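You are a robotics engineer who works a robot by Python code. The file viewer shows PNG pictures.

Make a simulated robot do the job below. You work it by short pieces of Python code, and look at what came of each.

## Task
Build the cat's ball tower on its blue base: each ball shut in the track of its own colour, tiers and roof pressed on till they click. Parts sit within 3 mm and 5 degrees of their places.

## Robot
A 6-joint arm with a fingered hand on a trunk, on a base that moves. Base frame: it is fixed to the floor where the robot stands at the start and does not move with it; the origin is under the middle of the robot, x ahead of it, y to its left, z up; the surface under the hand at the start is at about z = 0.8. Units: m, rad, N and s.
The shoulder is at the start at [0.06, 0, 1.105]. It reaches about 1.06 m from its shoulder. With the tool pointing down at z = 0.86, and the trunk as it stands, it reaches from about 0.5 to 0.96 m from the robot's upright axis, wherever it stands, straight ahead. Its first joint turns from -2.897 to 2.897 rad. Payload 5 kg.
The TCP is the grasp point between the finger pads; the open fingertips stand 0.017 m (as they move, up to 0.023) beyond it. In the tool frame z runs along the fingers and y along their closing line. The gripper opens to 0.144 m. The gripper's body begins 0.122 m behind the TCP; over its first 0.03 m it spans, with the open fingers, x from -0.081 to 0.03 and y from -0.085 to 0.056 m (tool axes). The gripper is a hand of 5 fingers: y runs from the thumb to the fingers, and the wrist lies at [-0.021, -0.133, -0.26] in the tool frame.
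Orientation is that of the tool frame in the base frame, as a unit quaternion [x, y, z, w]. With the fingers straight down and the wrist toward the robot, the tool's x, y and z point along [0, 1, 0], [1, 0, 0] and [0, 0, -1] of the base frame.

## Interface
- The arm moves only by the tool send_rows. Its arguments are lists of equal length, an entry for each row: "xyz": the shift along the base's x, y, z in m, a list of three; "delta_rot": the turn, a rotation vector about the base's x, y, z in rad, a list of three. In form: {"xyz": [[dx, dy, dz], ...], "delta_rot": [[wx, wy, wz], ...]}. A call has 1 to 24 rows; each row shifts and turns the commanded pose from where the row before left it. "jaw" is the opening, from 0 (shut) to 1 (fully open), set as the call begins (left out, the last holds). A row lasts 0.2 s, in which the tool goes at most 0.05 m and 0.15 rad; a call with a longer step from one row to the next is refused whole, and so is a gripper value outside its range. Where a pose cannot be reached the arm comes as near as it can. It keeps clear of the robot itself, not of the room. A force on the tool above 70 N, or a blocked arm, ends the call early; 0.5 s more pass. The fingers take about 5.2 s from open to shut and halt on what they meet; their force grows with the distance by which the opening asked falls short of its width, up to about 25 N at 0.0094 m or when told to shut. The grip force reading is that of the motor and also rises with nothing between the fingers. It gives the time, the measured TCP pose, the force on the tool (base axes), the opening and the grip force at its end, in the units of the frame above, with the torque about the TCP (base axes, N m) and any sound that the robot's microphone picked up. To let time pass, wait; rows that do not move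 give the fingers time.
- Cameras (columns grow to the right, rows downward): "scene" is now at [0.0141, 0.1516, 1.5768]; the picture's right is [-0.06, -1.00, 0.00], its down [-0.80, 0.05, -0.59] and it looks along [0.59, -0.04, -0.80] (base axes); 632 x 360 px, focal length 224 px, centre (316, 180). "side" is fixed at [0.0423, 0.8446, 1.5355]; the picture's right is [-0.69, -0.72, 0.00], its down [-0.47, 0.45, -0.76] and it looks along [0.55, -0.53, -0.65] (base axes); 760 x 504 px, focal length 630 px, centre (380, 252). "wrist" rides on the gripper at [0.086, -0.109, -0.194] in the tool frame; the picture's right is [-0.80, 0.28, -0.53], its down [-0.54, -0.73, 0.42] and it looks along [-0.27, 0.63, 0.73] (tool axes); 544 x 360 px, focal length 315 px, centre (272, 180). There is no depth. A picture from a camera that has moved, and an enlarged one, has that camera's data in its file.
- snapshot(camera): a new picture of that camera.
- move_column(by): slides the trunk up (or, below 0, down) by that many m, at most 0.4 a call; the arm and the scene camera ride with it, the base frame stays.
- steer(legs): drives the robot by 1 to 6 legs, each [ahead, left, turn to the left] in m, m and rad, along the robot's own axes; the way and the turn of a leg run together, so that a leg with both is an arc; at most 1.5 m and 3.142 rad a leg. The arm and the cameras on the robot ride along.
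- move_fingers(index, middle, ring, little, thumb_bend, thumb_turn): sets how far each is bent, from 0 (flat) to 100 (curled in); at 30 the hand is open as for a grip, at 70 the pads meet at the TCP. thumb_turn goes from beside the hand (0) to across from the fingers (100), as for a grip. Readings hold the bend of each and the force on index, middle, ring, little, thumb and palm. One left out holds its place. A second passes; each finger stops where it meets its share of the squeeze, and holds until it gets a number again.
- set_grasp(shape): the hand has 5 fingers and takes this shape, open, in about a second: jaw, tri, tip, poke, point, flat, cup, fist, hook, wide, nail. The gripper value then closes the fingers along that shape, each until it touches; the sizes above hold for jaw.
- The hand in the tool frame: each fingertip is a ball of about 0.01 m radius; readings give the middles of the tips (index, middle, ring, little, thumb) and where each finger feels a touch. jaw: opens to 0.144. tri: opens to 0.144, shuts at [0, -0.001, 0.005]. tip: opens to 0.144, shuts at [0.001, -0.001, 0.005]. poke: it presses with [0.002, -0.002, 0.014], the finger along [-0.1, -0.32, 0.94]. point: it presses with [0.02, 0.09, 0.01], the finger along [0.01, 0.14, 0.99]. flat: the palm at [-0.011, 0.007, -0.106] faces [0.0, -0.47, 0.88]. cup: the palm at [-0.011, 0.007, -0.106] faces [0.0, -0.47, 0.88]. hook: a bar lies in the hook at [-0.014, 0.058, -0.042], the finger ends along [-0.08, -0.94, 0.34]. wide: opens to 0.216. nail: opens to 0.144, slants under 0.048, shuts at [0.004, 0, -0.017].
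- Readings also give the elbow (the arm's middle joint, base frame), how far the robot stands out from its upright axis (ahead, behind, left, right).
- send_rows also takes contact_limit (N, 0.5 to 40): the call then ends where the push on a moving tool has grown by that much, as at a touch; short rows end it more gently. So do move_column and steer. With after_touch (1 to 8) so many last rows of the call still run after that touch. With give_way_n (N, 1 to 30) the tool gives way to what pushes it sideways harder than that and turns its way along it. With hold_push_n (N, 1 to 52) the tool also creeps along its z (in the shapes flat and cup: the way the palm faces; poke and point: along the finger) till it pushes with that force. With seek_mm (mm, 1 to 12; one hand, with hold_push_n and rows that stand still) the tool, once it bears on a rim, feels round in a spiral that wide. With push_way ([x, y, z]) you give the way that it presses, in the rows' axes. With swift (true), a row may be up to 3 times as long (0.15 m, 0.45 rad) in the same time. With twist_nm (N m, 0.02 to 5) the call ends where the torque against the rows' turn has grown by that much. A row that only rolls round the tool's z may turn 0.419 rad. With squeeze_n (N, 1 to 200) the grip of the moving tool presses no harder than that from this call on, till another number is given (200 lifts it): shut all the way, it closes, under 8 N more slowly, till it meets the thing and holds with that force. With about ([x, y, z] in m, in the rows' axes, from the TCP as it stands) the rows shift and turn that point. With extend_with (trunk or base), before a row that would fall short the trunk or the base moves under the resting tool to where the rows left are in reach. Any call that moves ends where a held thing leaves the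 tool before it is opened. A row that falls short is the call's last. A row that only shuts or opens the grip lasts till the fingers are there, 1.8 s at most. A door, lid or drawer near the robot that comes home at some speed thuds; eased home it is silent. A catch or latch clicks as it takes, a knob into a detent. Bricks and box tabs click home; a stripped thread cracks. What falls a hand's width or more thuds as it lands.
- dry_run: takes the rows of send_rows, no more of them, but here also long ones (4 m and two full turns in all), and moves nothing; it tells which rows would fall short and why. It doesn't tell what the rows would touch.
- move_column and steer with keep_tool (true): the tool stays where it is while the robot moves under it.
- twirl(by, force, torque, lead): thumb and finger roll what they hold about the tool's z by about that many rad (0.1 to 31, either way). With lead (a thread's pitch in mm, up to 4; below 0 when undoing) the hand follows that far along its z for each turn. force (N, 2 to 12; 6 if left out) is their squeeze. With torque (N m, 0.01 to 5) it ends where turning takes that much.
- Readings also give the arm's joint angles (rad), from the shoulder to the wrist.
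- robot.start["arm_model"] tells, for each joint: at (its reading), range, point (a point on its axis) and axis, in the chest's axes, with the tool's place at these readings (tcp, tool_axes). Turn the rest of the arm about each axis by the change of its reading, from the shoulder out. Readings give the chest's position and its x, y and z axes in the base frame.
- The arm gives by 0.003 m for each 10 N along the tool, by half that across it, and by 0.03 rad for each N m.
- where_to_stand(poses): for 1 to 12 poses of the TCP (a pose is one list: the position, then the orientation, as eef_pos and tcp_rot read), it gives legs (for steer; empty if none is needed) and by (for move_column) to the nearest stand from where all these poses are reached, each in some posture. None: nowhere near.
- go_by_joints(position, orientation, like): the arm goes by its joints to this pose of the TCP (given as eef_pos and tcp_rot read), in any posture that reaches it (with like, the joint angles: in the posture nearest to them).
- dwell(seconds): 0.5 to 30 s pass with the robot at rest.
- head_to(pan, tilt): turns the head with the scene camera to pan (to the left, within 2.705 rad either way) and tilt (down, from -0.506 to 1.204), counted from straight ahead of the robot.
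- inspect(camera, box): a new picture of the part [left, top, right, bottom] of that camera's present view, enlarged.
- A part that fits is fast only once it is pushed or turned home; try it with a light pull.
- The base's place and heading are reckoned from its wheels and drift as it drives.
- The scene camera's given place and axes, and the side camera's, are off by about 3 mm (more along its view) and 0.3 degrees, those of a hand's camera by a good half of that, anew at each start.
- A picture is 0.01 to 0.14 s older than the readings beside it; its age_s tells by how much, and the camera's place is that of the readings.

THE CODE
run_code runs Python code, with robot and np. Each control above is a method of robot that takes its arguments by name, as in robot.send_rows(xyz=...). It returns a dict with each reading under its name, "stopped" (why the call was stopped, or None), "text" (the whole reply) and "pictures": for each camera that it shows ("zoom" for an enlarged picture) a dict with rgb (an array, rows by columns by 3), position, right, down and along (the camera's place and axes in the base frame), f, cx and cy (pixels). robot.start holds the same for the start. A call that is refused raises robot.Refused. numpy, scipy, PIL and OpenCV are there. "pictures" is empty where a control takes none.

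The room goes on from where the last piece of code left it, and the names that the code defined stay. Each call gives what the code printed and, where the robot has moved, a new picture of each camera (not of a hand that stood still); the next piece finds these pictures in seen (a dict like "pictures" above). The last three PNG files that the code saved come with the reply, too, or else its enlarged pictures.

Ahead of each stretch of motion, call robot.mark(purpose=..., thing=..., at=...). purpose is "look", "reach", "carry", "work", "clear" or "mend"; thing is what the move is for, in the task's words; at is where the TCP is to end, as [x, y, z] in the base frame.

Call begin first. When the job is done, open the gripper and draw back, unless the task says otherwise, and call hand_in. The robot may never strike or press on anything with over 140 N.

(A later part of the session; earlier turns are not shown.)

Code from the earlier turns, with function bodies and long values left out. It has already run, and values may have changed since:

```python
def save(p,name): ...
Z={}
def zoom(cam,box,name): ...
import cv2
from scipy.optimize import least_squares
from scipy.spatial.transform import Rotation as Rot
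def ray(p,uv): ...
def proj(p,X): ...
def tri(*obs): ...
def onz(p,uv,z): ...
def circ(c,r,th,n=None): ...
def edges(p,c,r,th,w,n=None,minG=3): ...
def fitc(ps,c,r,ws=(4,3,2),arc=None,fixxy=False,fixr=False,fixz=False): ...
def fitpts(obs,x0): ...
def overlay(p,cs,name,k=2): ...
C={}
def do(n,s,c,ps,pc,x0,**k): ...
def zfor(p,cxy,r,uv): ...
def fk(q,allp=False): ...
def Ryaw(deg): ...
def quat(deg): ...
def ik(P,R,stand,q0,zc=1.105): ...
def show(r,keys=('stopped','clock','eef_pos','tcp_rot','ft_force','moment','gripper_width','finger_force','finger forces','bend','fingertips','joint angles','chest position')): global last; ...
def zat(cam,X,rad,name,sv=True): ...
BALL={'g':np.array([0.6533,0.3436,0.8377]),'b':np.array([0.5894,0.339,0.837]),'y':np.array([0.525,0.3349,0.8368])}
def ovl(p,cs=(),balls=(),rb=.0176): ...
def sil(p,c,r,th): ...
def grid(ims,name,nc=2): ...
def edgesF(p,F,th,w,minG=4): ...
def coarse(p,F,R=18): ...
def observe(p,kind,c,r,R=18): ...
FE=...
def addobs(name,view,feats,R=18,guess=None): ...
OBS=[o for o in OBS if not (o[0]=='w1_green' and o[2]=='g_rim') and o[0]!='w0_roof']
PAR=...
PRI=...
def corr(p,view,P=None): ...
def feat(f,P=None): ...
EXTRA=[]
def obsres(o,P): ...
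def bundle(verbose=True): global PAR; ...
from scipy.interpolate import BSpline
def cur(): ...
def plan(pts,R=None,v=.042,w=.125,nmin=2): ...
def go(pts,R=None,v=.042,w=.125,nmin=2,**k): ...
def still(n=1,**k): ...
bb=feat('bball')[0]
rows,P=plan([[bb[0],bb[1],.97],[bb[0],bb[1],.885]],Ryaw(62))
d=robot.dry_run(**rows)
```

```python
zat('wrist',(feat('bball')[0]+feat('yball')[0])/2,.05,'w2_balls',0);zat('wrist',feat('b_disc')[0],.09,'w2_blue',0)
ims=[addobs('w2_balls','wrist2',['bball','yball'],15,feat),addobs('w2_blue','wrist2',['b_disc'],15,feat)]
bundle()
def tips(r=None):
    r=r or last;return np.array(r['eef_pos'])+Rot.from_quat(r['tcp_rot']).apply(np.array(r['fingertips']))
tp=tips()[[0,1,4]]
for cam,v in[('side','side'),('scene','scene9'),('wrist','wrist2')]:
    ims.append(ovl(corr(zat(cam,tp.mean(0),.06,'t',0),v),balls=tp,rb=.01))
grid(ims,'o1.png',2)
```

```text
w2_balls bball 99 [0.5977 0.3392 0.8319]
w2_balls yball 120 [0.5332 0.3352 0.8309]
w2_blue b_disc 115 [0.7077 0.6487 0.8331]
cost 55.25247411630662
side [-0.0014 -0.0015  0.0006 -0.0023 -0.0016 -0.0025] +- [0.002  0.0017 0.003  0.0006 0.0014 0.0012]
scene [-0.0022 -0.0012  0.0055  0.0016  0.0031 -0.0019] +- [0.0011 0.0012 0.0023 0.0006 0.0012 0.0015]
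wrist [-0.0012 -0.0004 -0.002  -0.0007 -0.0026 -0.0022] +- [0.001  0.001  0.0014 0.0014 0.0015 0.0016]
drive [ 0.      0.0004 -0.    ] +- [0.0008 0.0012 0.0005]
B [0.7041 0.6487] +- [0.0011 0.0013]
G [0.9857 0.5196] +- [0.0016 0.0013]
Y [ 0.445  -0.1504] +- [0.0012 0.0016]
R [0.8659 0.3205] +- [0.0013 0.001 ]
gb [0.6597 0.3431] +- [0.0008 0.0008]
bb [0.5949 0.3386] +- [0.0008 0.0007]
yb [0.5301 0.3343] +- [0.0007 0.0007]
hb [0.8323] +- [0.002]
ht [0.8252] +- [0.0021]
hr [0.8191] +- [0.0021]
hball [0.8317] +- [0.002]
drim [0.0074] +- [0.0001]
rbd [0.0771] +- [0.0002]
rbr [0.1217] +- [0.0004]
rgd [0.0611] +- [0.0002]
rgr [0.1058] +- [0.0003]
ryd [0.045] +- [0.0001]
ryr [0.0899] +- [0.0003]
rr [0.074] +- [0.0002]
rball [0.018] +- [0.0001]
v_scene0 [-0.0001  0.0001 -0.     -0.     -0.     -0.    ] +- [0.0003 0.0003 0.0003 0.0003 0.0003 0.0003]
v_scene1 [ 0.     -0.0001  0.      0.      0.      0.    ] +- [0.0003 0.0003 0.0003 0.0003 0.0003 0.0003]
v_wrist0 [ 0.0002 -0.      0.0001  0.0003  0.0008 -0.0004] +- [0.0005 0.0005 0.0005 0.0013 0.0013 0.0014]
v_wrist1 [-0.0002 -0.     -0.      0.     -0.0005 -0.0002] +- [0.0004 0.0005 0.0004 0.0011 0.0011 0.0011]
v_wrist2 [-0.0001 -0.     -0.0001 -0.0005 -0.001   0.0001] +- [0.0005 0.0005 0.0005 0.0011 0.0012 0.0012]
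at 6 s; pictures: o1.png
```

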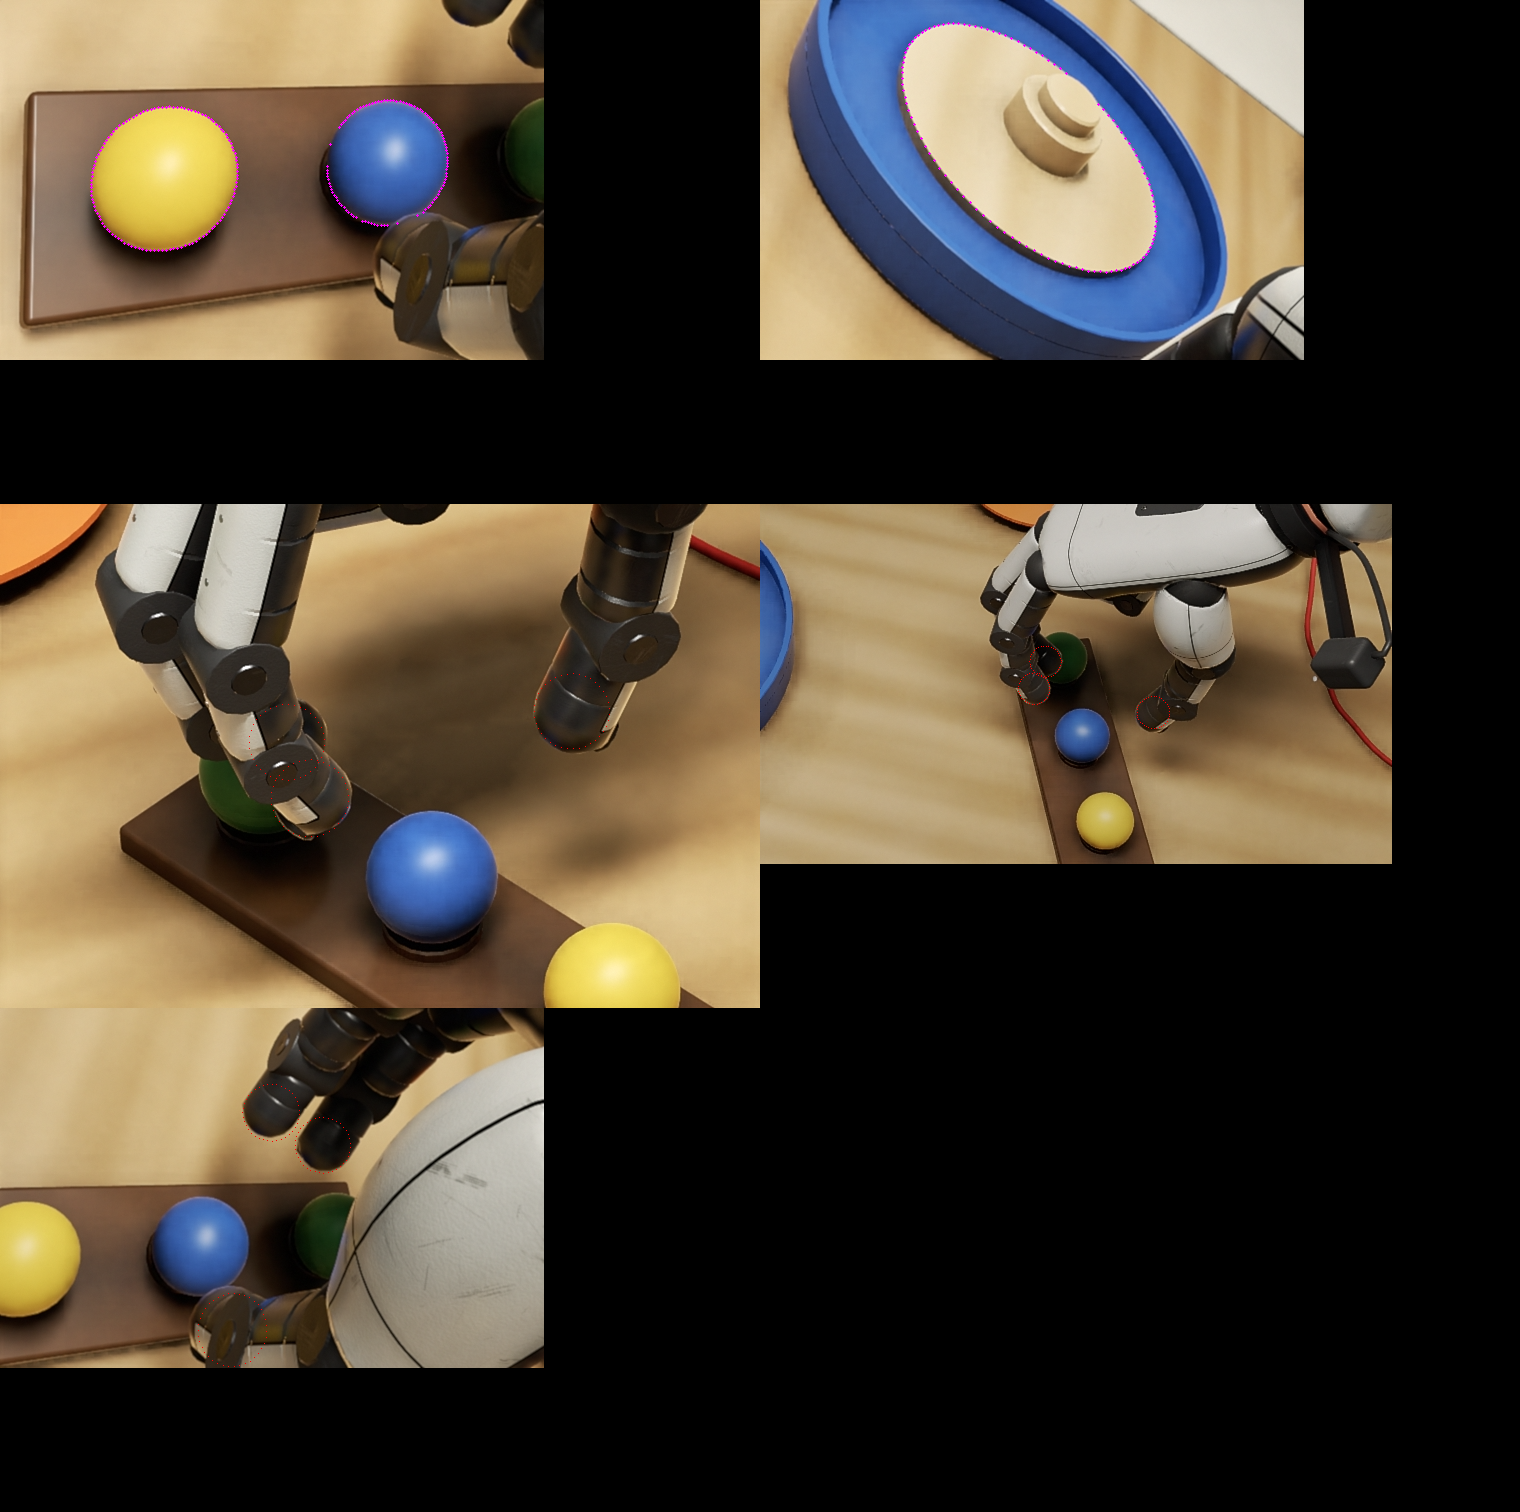

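```python
def ydir(deg): return np.array([np.cos(np.radians(deg)),np.sin(np.radians(deg)),0])
bb=feat('bball')[0];tg=bb-.001*ydir(62)+[0,0,.004]
r=go([[tg[0],tg[1],.865],tg],Ryaw(62),v=.018)
r=still(1,jaw=0,squeeze_n=8)
print(r['text'])
```

```text
stopped: None
clock: 7.9
eef_pos: [0.5943, 0.3385, 0.8356]
tcp_rot: [0.241, 0.971, 0.0, 0.0]
ft_force: [-0.4, -0.4, 0.8]
moment: [-0.02, 0.01, -0.03]
gripper_width: 0.0535
finger_force: 0.0
finger forces: [0.1, 0.0, 0.0, 0.0, 0.0, 0.0]
bend: [55.0, 55.0, 95.0, 96.0, 55.0, 100.0]
fingertips: [[0.0117, 0.0364, 0.0058], [-0.0116, 0.037, 0.006], [-0.0348, -0.0097, -0.0788], [-0.0507, -0.0116, -0.0891], [-0.0006, -0.0384, 0.0037]]
joint angles: [0.368, 0.367, 0.0, 2.206, 0.778, 0.908, -2.519]
chest position: [0.1001, 0.3606, 1.1049]
extra {"joints allow a turn about the tool's z of": [0.873, -0.873]}
stopped: None
clock: 9.8
eef_pos: [0.5942, 0.3385, 0.8355]
tcp_rot: [0.241, 0.971, 0.0, 0.0]
ft_force: [0.1, -0.6, 0.5]
moment: [0.0, -0.04, -0.02]
gripper_width: 0.0271
finger_force: 8.0
finger forces: [3.6, 4.6, 0.1, 0.1, 7.9, 0.0]
bend: [63.0, 63.0, 99.0, 100.0, 62.0, 100.0]
fingertips: [[0.0119, 0.0217, 0.0067], [-0.0127, 0.0228, 0.0054], [-0.0343, -0.0095, -0.0859], [-0.0509, -0.0095, -0.0948], [0.0001, -0.0276, 0.0043]]
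joint angles: [0.368, 0.367, 0.0, 2.206, 0.778, 0.908, -2.519]
chest position: [0.1001, 0.3606, 1.1049]
extra {'mean force': [0.05, -0.11, 0.21], 'touch': [[0.0079, 0.0147, 0.0057], [-0.0082, 0.0156, 0.0055], None, None, [0.0002, -0.0187, 0.0052]], "joints allow a turn about the tool's z of": [0.873, -0.873]}
clock: 9.8
eef_pos: [0.5942, 0.3385, 0.8355]
tcp_rot: [0.241, 0.971, 0.0, 0.0]
ft_force: [0.1, -0.6, 0.5]
mean force: [0.05, -0.11, 0.21]
moment: [0.0, -0.04, -0.02]
gripper_width: 0.0271
finger_force: 8.0
shape: tri
bend: [63.0, 63.0, 99.0, 100.0, 62.0, 100.0]
finger forces: [3.6, 4.6, 0.1, 0.1, 7.9, 0.0]
fingertips: [[0.0119, 0.0217, 0.0067], [-0.0127, 0.0228, 0.0054], [-0.0343, -0.0095, -0.0859], [-0.0509, -0.0095, -0.0948], [0.0001, -0.0276, 0.0043]]
touch: [[0.0079, 0.0147, 0.0057], [-0.0082, 0.0156, 0.0055], -, -, [0.0002, -0.0187, 0.0052]]
joint angles: [0.368, 0.367, 0.0, 2.206, 0.778, 0.908, -2.519]
elbow: [0.3112, 0.3037, 1.4185]
joints allow a turn about the tool's z of: [0.873, -0.873]
trunk travel left (down, up): [-0.514, 0.076]
robot x, y, heading: [0.0968, 0.3612, -0.006]
stands out: [0.587, 0.319, 0.319, 0.319]
chest position: [0.1001, 0.3606, 1.1049]
chest axes: [[1.0, 0.0, -0.0008], [0.0, 1.0, -0.0001], [0.0008, 0.0001, 1.0]]
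head pan, tilt: [-0.063, 0.935]
at 10 s; pictures: scene, wrist, side
```

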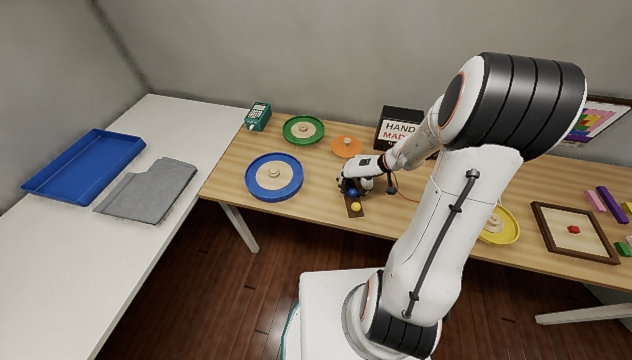

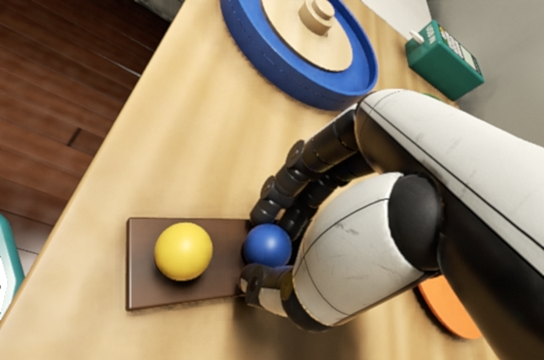

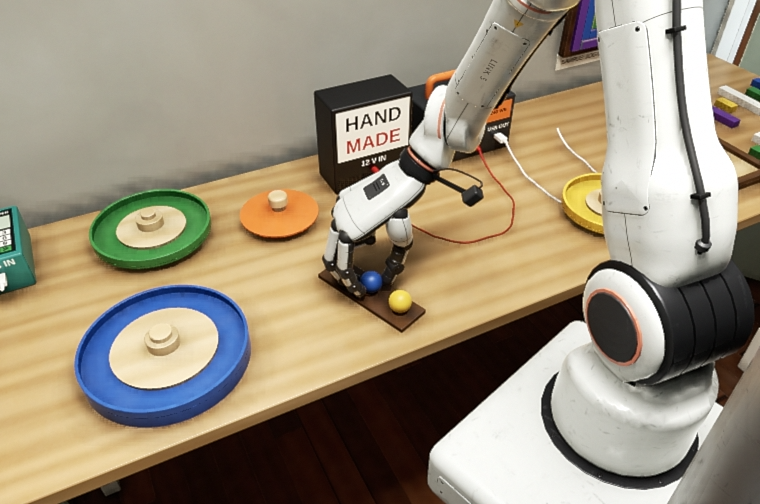

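```python
Bc=np.r_[PAR['B'],0];pl=Bc+.0945*ydir(-40)+.001*ydir(62);zf=PAR['hb'][0]-.0055+.018+.004
robot.mark(purpose='carry',thing='blue ball',at=[float(pl[0]),float(pl[1]),float(zf)])
p0,_=cur()
r=go([[p0[0],p0[1],.87],[p0[0],p0[1],.925],[pl[0],pl[1],.935],[pl[0],pl[1],.89],[pl[0],pl[1],zf+.009]],Ryaw(62),v=.04)
zat('wrist',feat('b_disc')[0],.09,'w3_blue',0)
ims=[addobs('w3_blue','wrist3',['b_disc'],10,feat)]
bundle(['B','hb','hball','G','ht'])
ims.append(zat('side',cur()[0],.06,'t',0)['rgb']);grid(ims,'o1.png')
```

```text
stopped: None
clock: 13.6
eef_pos: [0.775, 0.5884, 0.8583]
tcp_rot: [0.241, 0.971, 0.0, 0.0]
ft_force: [-0.5, -0.4, 0.4]
moment: [0.02, 0.0, 0.0]
gripper_width: 0.0265
finger_force: 7.8
finger forces: [3.6, 4.6, 0.0, 0.0, 7.9, 0.0]
bend: [63.0, 63.0, 100.0, 100.0, 62.0, 100.0]
fingertips: [[0.0119, 0.0217, 0.0067], [-0.0127, 0.0228, 0.0054], [-0.0359, -0.0061, -0.0931], [-0.0527, -0.0071, -0.1], [0.0001, -0.0276, 0.0043]]
joint angles: [-0.171, 0.656, 0.0, 1.639, 0.742, 0.74, -1.819]
chest position: [0.101, 0.3617, 1.1058]
extra {'touch': [[0.0076, 0.0144, 0.0063], [-0.0085, 0.0155, 0.006], None, None, [0.0001, -0.0178, 0.0051]], "joints allow a turn about the tool's z of": [0.524, -1.222]}
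w3_blue b_disc 120 [0.7058 0.6502 0.8325]
cost 57.14431872131218
B [0.7032 0.6488] +- [0.0009 0.0008]
G [0.9849 0.5201] +- [0.0012 0.0011]
hb [0.8328] +- [0.0018]
ht [0.8256] +- [0.0019]
hball [0.8321] +- [0.0019]
at 14 s; pictures: scene, wrist, side, o1.png
```

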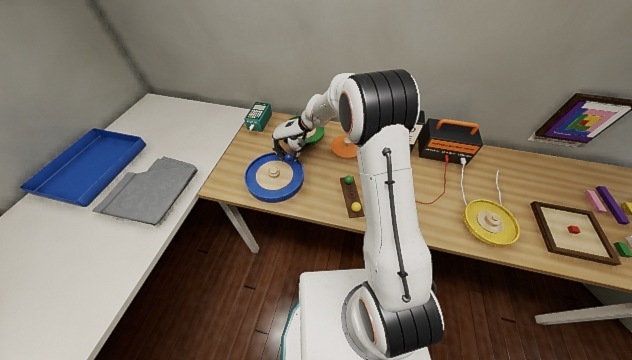

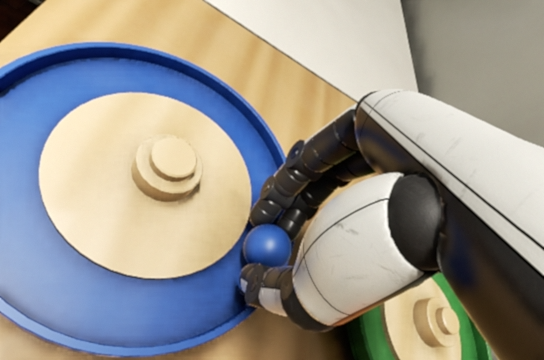

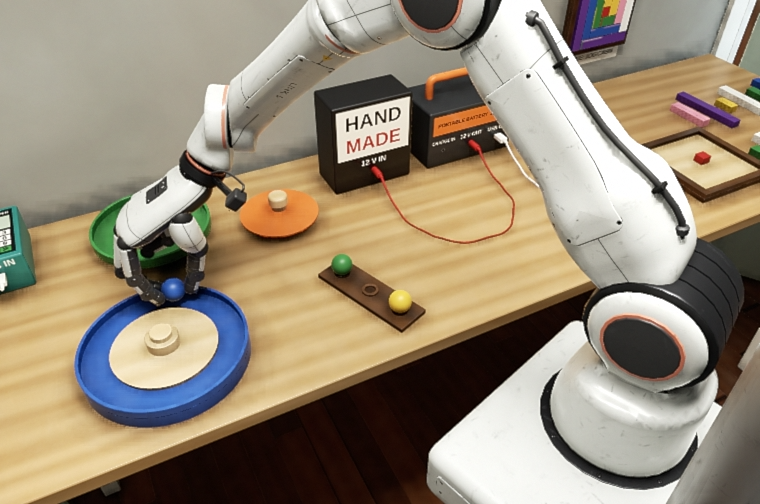

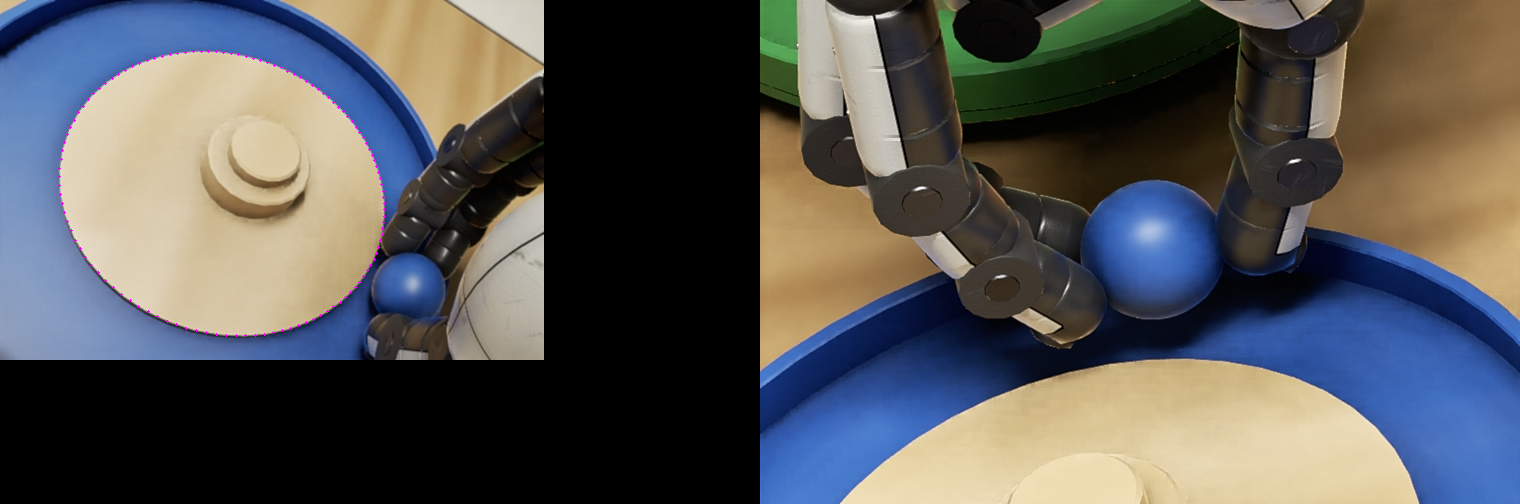

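```python
def rows(d,n,**k):
    r=robot.send_rows(xyz=[list(map(float,d))]*n,delta_rot=[[0,0,0]]*n,**k);show(r);return r
r=rows([0,0,-.0015],7,contact_limit=2)
```

```text
stopped: None
clock: 15.3
eef_pos: [0.777, 0.5879, 0.8488]
tcp_rot: [0.24, 0.971, 0.0, -0.002]
ft_force: [-0.1, 0.6, -0.9]
moment: [-0.02, 0.04, -0.01]
gripper_width: 0.0265
finger_force: 7.7
finger forces: [3.6, 4.7, 0.0, 0.0, 7.8, 0.0]
bend: [63.0, 63.0, 100.0, 100.0, 62.0, 100.0]
fingertips: [[0.0119, 0.0217, 0.0067], [-0.0127, 0.0228, 0.0054], [-0.0359, -0.0061, -0.0931], [-0.0527, -0.0071, -0.1], [0.0001, -0.0276, 0.0043]]
joint angles: [-0.169, 0.674, 0.0, 1.639, 0.763, 0.73, -1.84]
chest position: [0.1011, 0.3617, 1.1058]
extra {'touch': [[0.008, 0.0149, 0.0065], [-0.0094, 0.0161, 0.0062], None, None, [0.0, -0.0179, 0.0054]], "joints allow a turn about the tool's z of": [0.524, -1.222]}
at 15 s; pictures: scene, wrist, side
```

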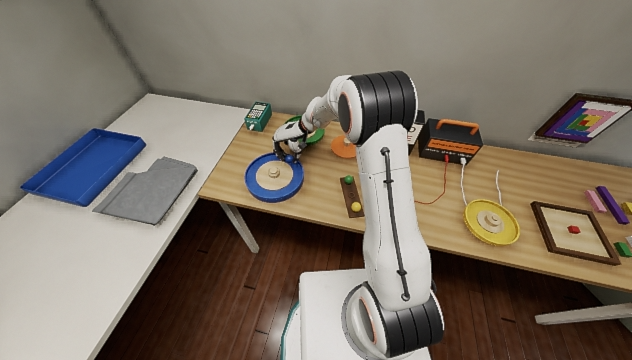

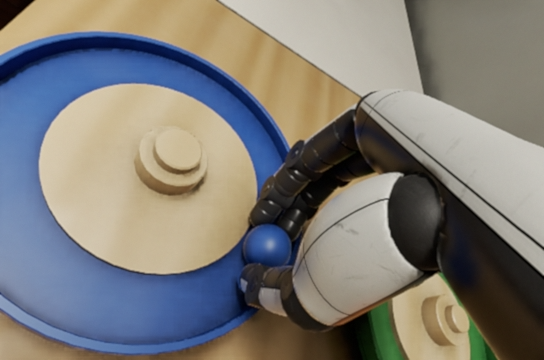

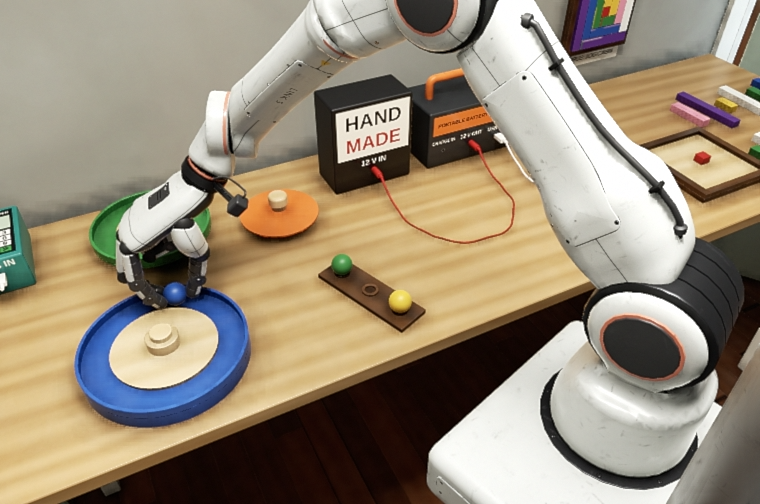

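```python
def tool(X,r=None):
    r=r or last;return np.array(r['eef_pos'])+Rot.from_quat(r['tcp_rot']).apply(X)
def intool(X,r=None):
    r=r or last;return Rot.from_quat(r['tcp_rot']).inv().apply(np.array(X)-np.array(r['eef_pos']))
def ballpos(c,cams=(('side','side'),('scene','scene9'),('wrist','wrist9')),R=10):
    o=[];ims=[]
    for cam,v in cams:
        p=corr(zat(cam,c,.04,'t',0),v);e,cc=observe(p,'s',c,.018,R);o.append((p,proj(p,cc)[0]));ims.append(ovl(p,balls=[cc],rb=.018))
    grid(ims,'o1.png',3);return tri(*o),tri(*o[:2])
a=ballpos(tool([0,-.001,.005]));print(a,intool(a[0][0]))
p=corr(Z['s_blue'],'side');print('floor',zfor(p,PAR['B'],.077,(338,357.5)),'seam',zfor(p,PAR['B'],PAR['rbr'][0],(320,440)),'table',zfor(p,PAR['B'],PAR['rbr'][0],(328,469)))
```

```text
((array([0.7762, 0.587 , 0.8449]), [0.0002, 0.0004, 0.0006]), (array([0.7757, 0.5869, 0.8451]), [0.0001, 0.0001])) [ 0.0003 -0.0012  0.0039]
floor [0.8278, 0.6763] seam [0.8272, 0.5708] table [0.8049, 0.5435]
at 15 s; pictures: none, as the robot has not moved
```

```python
p0,_=cur()
robot.mark(purpose='clear',thing='blue ball',at=[float(p0[0]),float(p0[1]),0.9])
r=still(1,jaw=0.245)
G=PAR['G']
robot.mark(purpose='reach',thing='green tier',at=[float(G[0]),float(G[1]),0.843])
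p0,_=cur()
r=go([[p0[0],p0[1],.885],[p0[0]+.01,p0[1],.935],[G[0],G[1],.935],[G[0],G[1],.89]],Ryaw(30),v=.035,jaw=.45)
```

```text
stopped: None
clock: 16.6
eef_pos: [0.777, 0.5879, 0.849]
tcp_rot: [0.24, 0.971, 0.0, -0.002]
ft_force: [0.1, 0.3, 0.1]
moment: [-0.03, 0.02, 0.0]
gripper_width: 0.0334
finger_force: 0.1
finger forces: [0.0, 0.0, 0.1, 0.1, 0.0, 0.0]
bend: [60.0, 60.0, 97.0, 99.0, 61.0, 100.0]
fingertips: [[0.0135, 0.0279, 0.0064], [-0.0112, 0.0276, 0.0064], [-0.036, -0.0094, -0.084], [-0.0511, -0.0111, -0.0931], [0.0005, -0.0288, 0.0049]]
joint angles: [-0.169, 0.674, 0.0, 1.639, 0.763, 0.73, -1.84]
chest position: [0.101, 0.3617, 1.1058]
extra {'mean force': [-0.2, -0.07, 0.1], "joints allow a turn about the tool's z of": [0.524, -1.222]}
stopped: None
clock: 19.3
eef_pos: [0.9837, 0.5196, 0.889]
tcp_rot: [0.5, 0.866, 0.001, 0.0]
ft_force: [0.1, 0.0, 0.8]
moment: [0.02, 0.0, -0.01]
gripper_width: 0.0631
finger_force: 0.2
finger forces: [0.0, 0.1, 0.0, 0.0, 0.1, 0.0]
bend: [52.0, 52.0, 95.0, 96.0, 53.0, 100.0]
fingertips: [[0.0138, 0.0419, 0.0059], [-0.0115, 0.042, 0.0067], [-0.036, -0.0096, -0.0776], [-0.0512, -0.0117, -0.0882], [0.0008, -0.0447, 0.0052]]
joint angles: [-0.101, 1.021, 0.0, 0.906, 0.227, 0.757, -0.881]
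chest position: [0.1022, 0.3609, 1.105]
extra {"joints allow a turn about the tool's z of": [1.396, -0.349]}
at 19 s; pictures: scene, wrist, side
```

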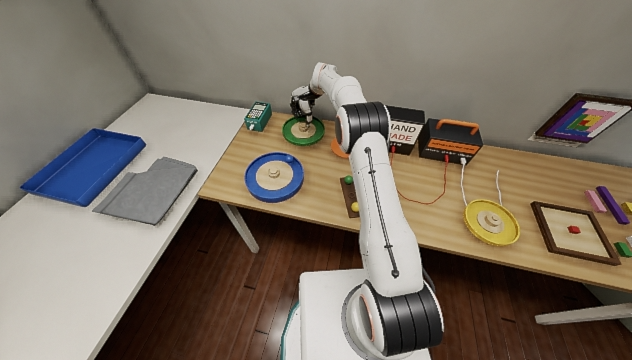

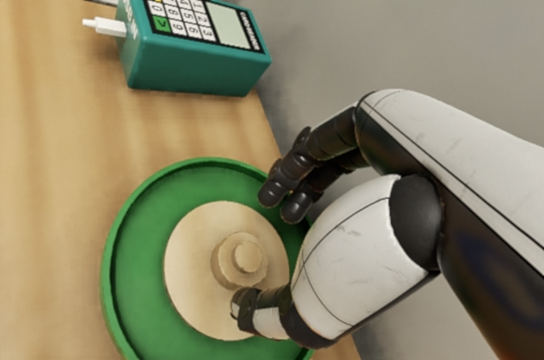

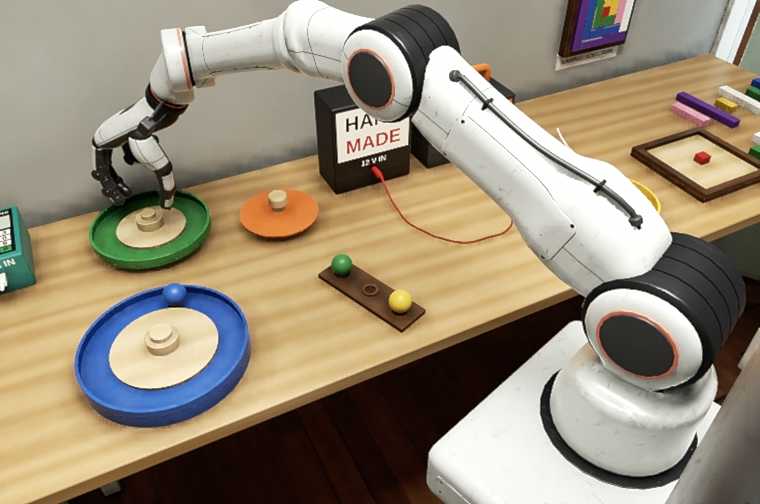

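```python
zat('wrist',feat('g_disc')[0],.07,'w4_green',0);zat('scene',feat('y_disc')[0],.1,'c2_yellow',0);zat('scene',feat('b_disc')[0],.125,'c2_blue',0)
ims=[addobs('w4_green','wrist4',['g_disc'],12,feat),addobs('c2_yellow','scene2',['y_disc','y_rim'],3,feat),addobs('c2_blue','scene2',['b_disc','b_rim'],3,feat)]
bundle(['B','hb','hball','G','ht','Y','wrist','v_wrist4','v_scene2'])
e,c=observe(corr(Z['w4_green'],'wrist9'),'c',*feat('g_disc'),5);print(c,intool(c))
tp=tips()[[0,1,4]]
ims.append(ovl(corr(zat('side',tp.mean(0),.07,'t',0),'side'),balls=tp,rb=.01));grid(ims,'o1.png')
```

```text
w4_green g_disc 101 [0.9892 0.5206 0.8258]
c2_yellow y_disc 116 [ 0.4402 -0.1501  0.8253]
c2_yellow y_rim 33 [ 0.4461 -0.1516  0.8294]
c2_blue b_disc 120 [0.6989 0.6499 0.8354]
c2_blue b_rim 120 [0.6984 0.6499 0.8432]
cost 240.34012224010405
wrist [-0.0011  0.0002 -0.0019 -0.0002 -0.0033 -0.0031] +- [0.001  0.0009 0.0014 0.0013 0.0013 0.0014]
B [0.7037 0.6492] +- [0.0007 0.0007]
G [0.9861 0.5205] +- [0.0009 0.0009]
Y [ 0.4458 -0.1514] +- [0.001  0.0011]
hb [0.8322] +- [0.0018]
ht [0.8249] +- [0.0018]
hball [0.8316] +- [0.0018]
v_wrist4 [-0.0002  0.0005 -0.0001 -0.0015 -0.0007 -0.    ] +- [0.0004 0.0004 0.0004 0.0013 0.0013 0.0015]
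v_scene2 [-0.0001 -0.     -0.0004  0.0001  0.0002  0.0004] +- [0.0003 0.0002 0.0002 0.0003 0.0002 0.0002]
[0.9869 0.5211 0.8255] [-0.0004  0.0034  0.0635]
at 19 s; pictures: o1.png
```

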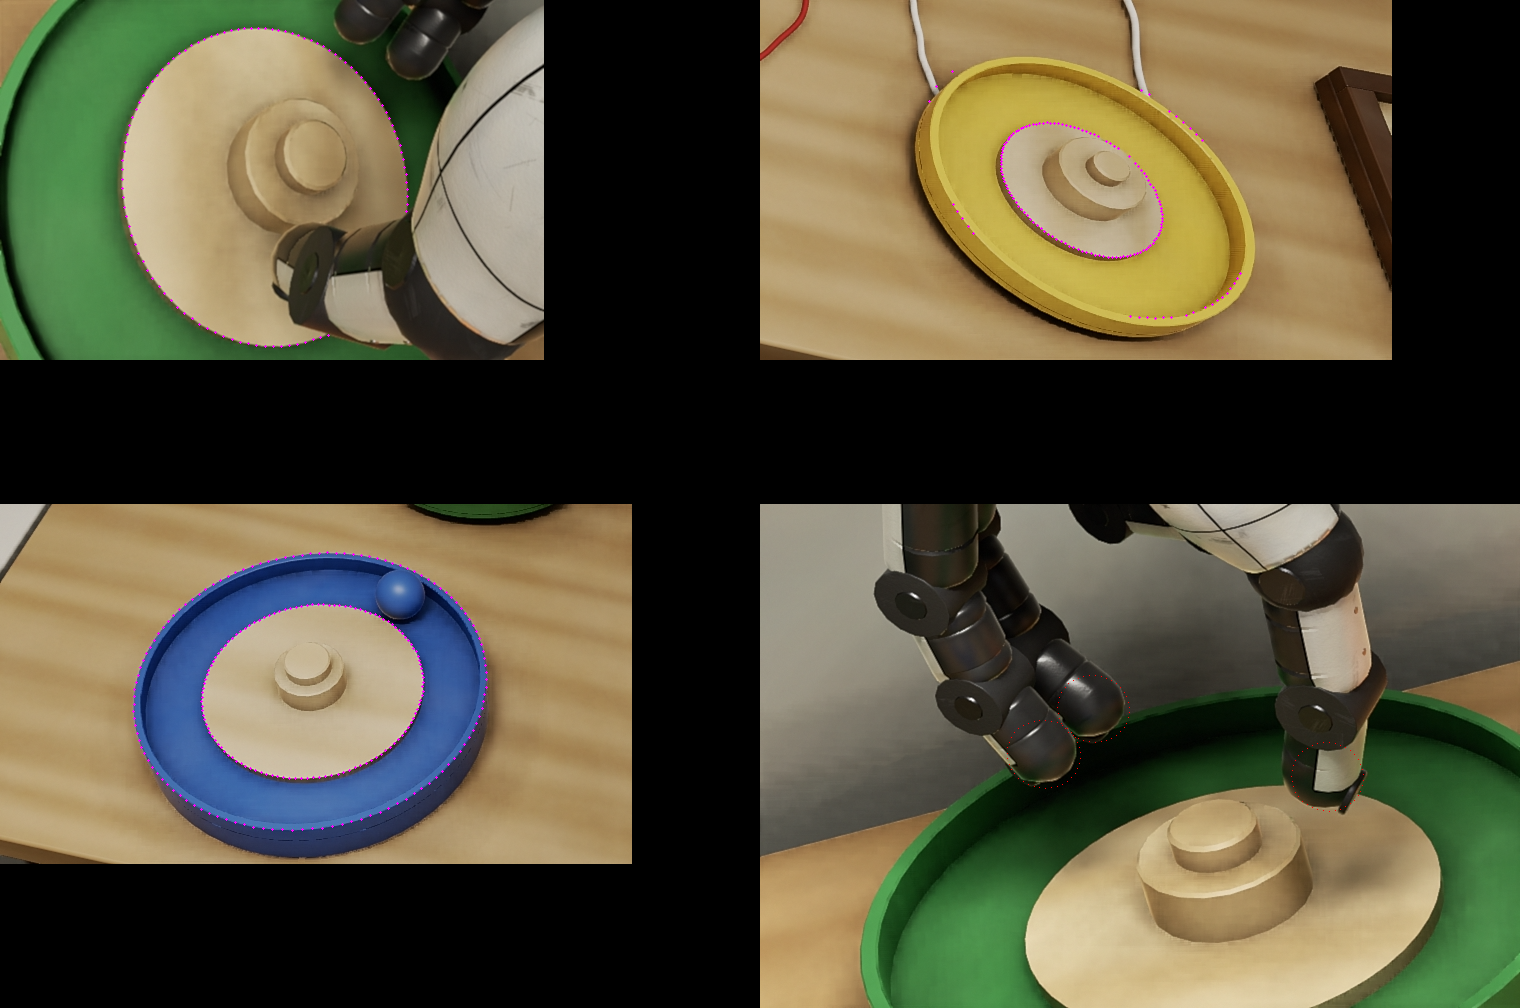

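```python
OBS=[o for o in OBS if not (o[0]=='c2_yellow' and o[2]=='y_rim')]
bundle(['B','hb','hball','G','ht','Y'])
r=go([[.9872,.5203,.872],[.9872,.5203,.843]],Ryaw(30),v=.012,contact_limit=4)
if not r['stopped']:
    grid([zat('side',cur()[0],.06,'t',0)['rgb'],zat('wrist',cur()[0],.06,'t',0)['rgb']],'o1.png')
    r=still(1,jaw=0,squeeze_n=22)
    grid([zat('side',cur()[0],.06,'t',0)['rgb'],zat('wrist',cur()[0],.06,'t',0)['rgb']],'o2.png')
```

```text
cost 63.71943530403044
B [0.7039 0.6494] +- [0.0007 0.0007]
G [0.9864 0.5205] +- [0.0009 0.0009]
Y [ 0.4456 -0.1517] +- [0.001  0.0011]
hb [0.8321] +- [0.0018]
ht [0.8249] +- [0.0018]
hball [0.8314] +- [0.0018]
stopped: None
clock: 21.7
eef_pos: [0.9876, 0.5206, 0.8427]
tcp_rot: [0.5, 0.866, 0.001, 0.0]
ft_force: [-0.3, -0.1, -0.7]
moment: [-0.01, 0.01, -0.02]
gripper_width: 0.0633
finger_force: 0.1
finger forces: [0.0, 0.0, 0.0, 0.0, 0.1, 0.0]
bend: [52.0, 52.0, 95.0, 96.0, 53.0, 100.0]
fingertips: [[0.0138, 0.0419, 0.0059], [-0.0115, 0.042, 0.0067], [-0.036, -0.0096, -0.0776], [-0.0512, -0.0117, -0.0882], [0.0008, -0.0447, 0.0052]]
joint angles: [-0.101, 1.093, 0.0, 0.892, 0.278, 0.693, -0.908]
chest position: [0.1023, 0.3609, 1.105]
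extra {"joints allow a turn about the tool's z of": [0.175, -0.349]}
stopped: None
clock: 23.4
eef_pos: [0.9865, 0.5193, 0.8433]
tcp_rot: [0.499, 0.866, 0.003, 0.001]
ft_force: [-0.8, -0.5, 1.5]
moment: [-0.01, 0.02, -0.02]
gripper_width: 0.0363
finger_force: 22.0
finger forces: [11.0, 11.4, 0.0, 0.0, 24.4, 0.0]
bend: [60.0, 60.0, 98.0, 99.0, 59.0, 100.0]
fingertips: [[0.0125, 0.0277, 0.0064], [-0.0116, 0.0277, 0.0066], [-0.0349, -0.0104, -0.0852], [-0.0513, -0.0097, -0.0941], [0.0, -0.0328, 0.0048]]
joint angles: [-0.101, 1.091, 0.0, 0.894, 0.279, 0.695, -0.911]
chest position: [0.1019, 0.3609, 1.105]
extra {'mean force': [-0.31, 0.07, 1.64], 'touch': [[0.01, 0.021, 0.0057], [-0.0096, 0.0211, 0.0063], None, None, [0.0004, -0.0259, 0.0066]], "joints allow a turn about the tool's z of": [0.175, -0.349]}
at 23 s; pictures: scene, wrist, side, o1.png, o2.png
```

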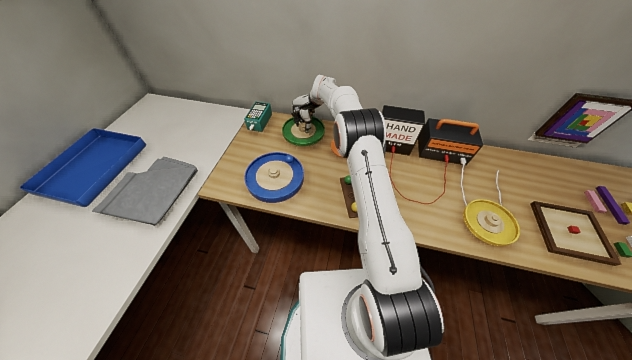

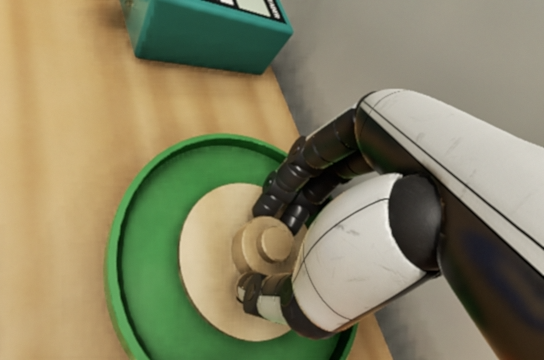

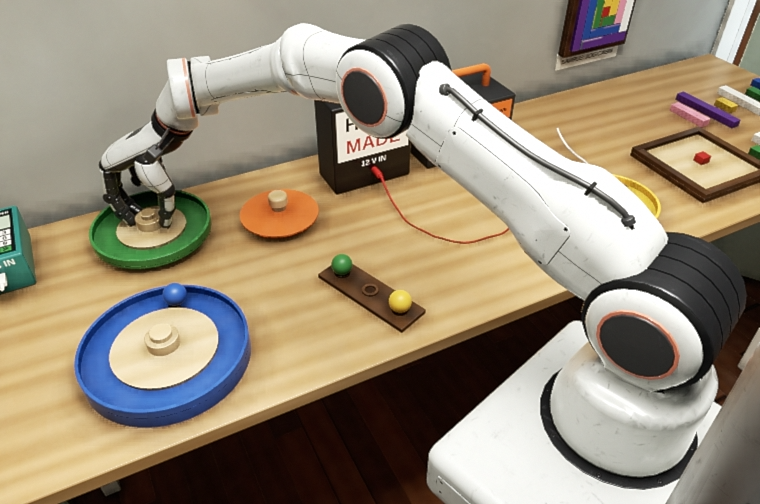

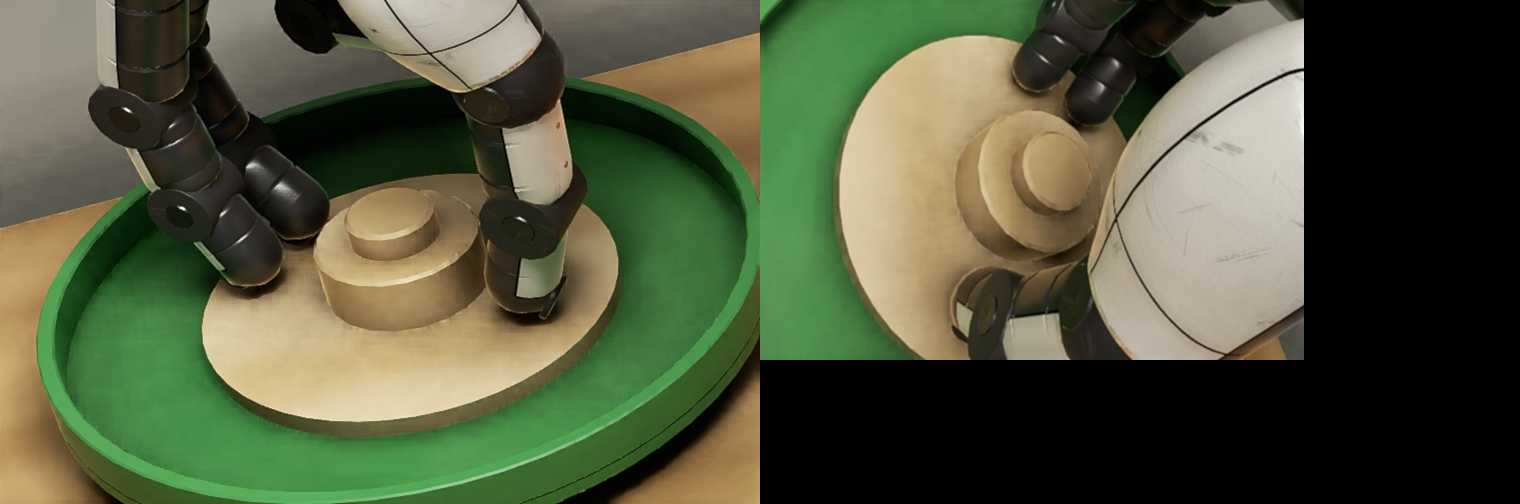

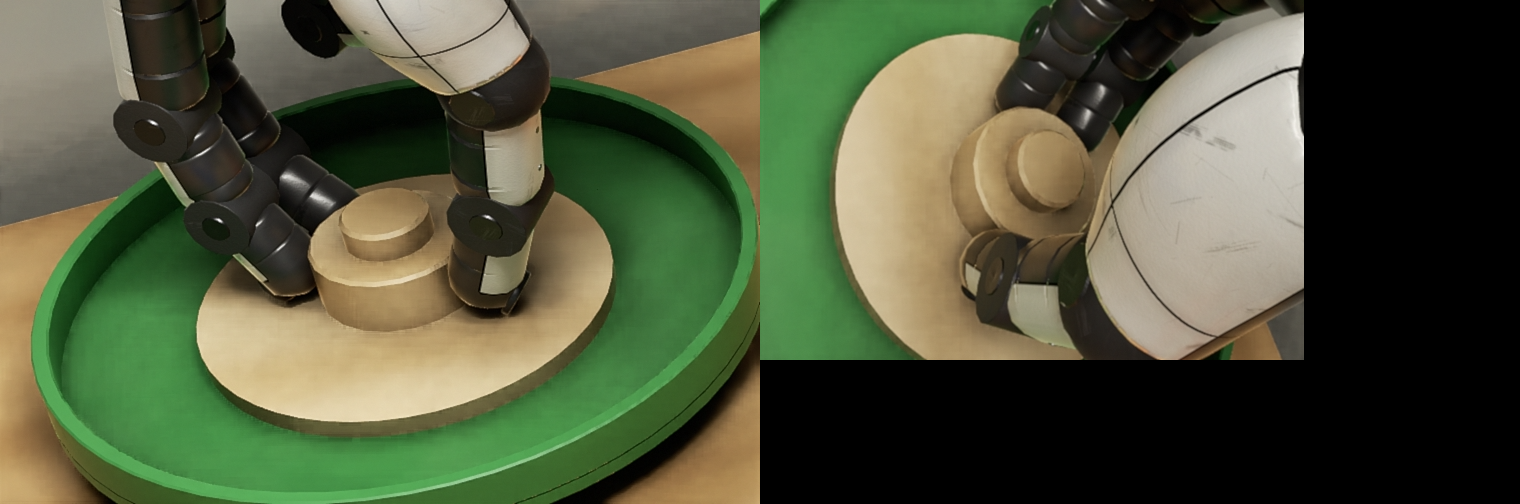

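```python
B=PAR['B'];tg=np.r_[B,0]+.002*ydir(60)
robot.mark(purpose='carry',thing='green tier',at=[float(tg[0]),float(tg[1]),0.893])
p0,_=cur()
r=go([[p0[0],p0[1],.88],[p0[0],p0[1],.955],[tg[0],tg[1],.965],[tg[0],tg[1],.935],[tg[0],tg[1],.911]],Ryaw(60),v=.028)
def fit5(ps,c,parts,n0=(0,0),ws=(5,3,2,2)):
    x=np.r_[c,n0];TH=np.linspace(0,2*np.pi,150,endpoint=False)
    def F(x,dz,r):
        n=np.r_[x[3:],1];n=n/np.linalg.norm(n);return lambda th:circ(x[:3]+dz*n,r,th,n)
    for it,w in enumerate(ws):
        pp=parts[:1] if it<2 else parts
        E=[(p,dz,r,*edgesF(p,F(x,dz,r),TH,w)) for p in ps for dz,r in pp]
        s=least_squares(lambda x:np.concatenate([np.sum((proj(p,F(x,dz,r)(th))-e)*nn,1) for p,dz,r,th,e,nn in E if len(th)]),x,loss='cauchy',f_scale=.5 if it else 1.5,x_scale=1e-3);x=s.x
    ims=[]
    for p in ps:
        im=p['rgb'].copy()
        for dz,r in parts:
            for q in proj(p,F(x,dz,r)(TH[::2])):
                if abs(q).max()<5000: cv2.circle(im,(int(q[0]),int(q[1])),1,(255,0,255),-1)
        ims.append(im)
    return x,round(float(np.median(abs(s.fun))),2),ims
def part(k,c,cams=('side','scene','wrist'),R=12,name='o1.png'):
    parts=[(0,PAR['rr'][0])] if k=='r' else [(0,PAR['r'+k+'d'][0]),(PAR['drim'][0],PAR['r'+k+'r'][0])]
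    ps=[corr(zat(cam,c,parts[-1][1]*(.95 if cam!='wrist' else .9),'t',0),cam if cam=='side' else cam+'9') for cam in cams]
    o=[(p,proj(p,observe(p,'c',c,parts[0][1],R)[1])[0]) for p in ps];c1,e=tri(*o)
    x,m,ims=fit5(ps,c1,parts);print('tri',c1,e,'\nall',x,m,'tilt deg',np.degrees(x[3:]))
    if len(ps)>2: x2,m2,_=fit5(ps[:2],x[:3],parts,x[3:]);print('side+scene',x2,m2,np.degrees(x2[3:]))
    grid(ims,name,2);return x
x=part('g',tool([0,-.002,.0184]));print('in tool',intool(x[:3]),'B',B)
```

```text
stopped: None
clock: 27.4
eef_pos: [0.7045, 0.6533, 0.909]
tcp_rot: [0.26, 0.965, -0.005, 0.001]
ft_force: [0.0, 0.6, -1.6]
moment: [0.01, 0.02, 0.02]
gripper_width: 0.036
finger_force: 22.0
finger forces: [10.8, 11.0, 0.0, 0.0, 22.1, 0.0]
bend: [60.0, 60.0, 100.0, 100.0, 59.0, 100.0]
fingertips: [[0.0125, 0.0277, 0.0064], [-0.0116, 0.0277, 0.0066], [-0.0358, -0.006, -0.0932], [-0.0526, -0.0065, -0.1018], [0.0, -0.0328, 0.0048]]
joint angles: [-0.326, 0.438, 0.0, 1.84, 0.733, 0.609, -1.587]
chest position: [0.1003, 0.3629, 1.1052]
extra {'touch': [[0.009, 0.0205, 0.0057], [-0.0098, 0.0214, 0.0056], None, None, [0.0011, -0.0253, 0.0045]], "joints allow a turn about the tool's z of": [0.349, -1.571]}
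tri [0.7049 0.6523 0.8908] [0.0002, 0.0004, 0.0005] 
all [ 0.7043  0.652   0.8911 -0.0002  0.0141] 0.25 tilt deg [-0.0141  0.8052]
side+scene [0.7041 0.652  0.8913 0.0002 0.0143] 0.25 [0.0127 0.8221]
in tool [-0.0004 -0.0011  0.0179] B [0.7039 0.6494]
at 27 s; pictures: scene, wrist, side, o1.png
```

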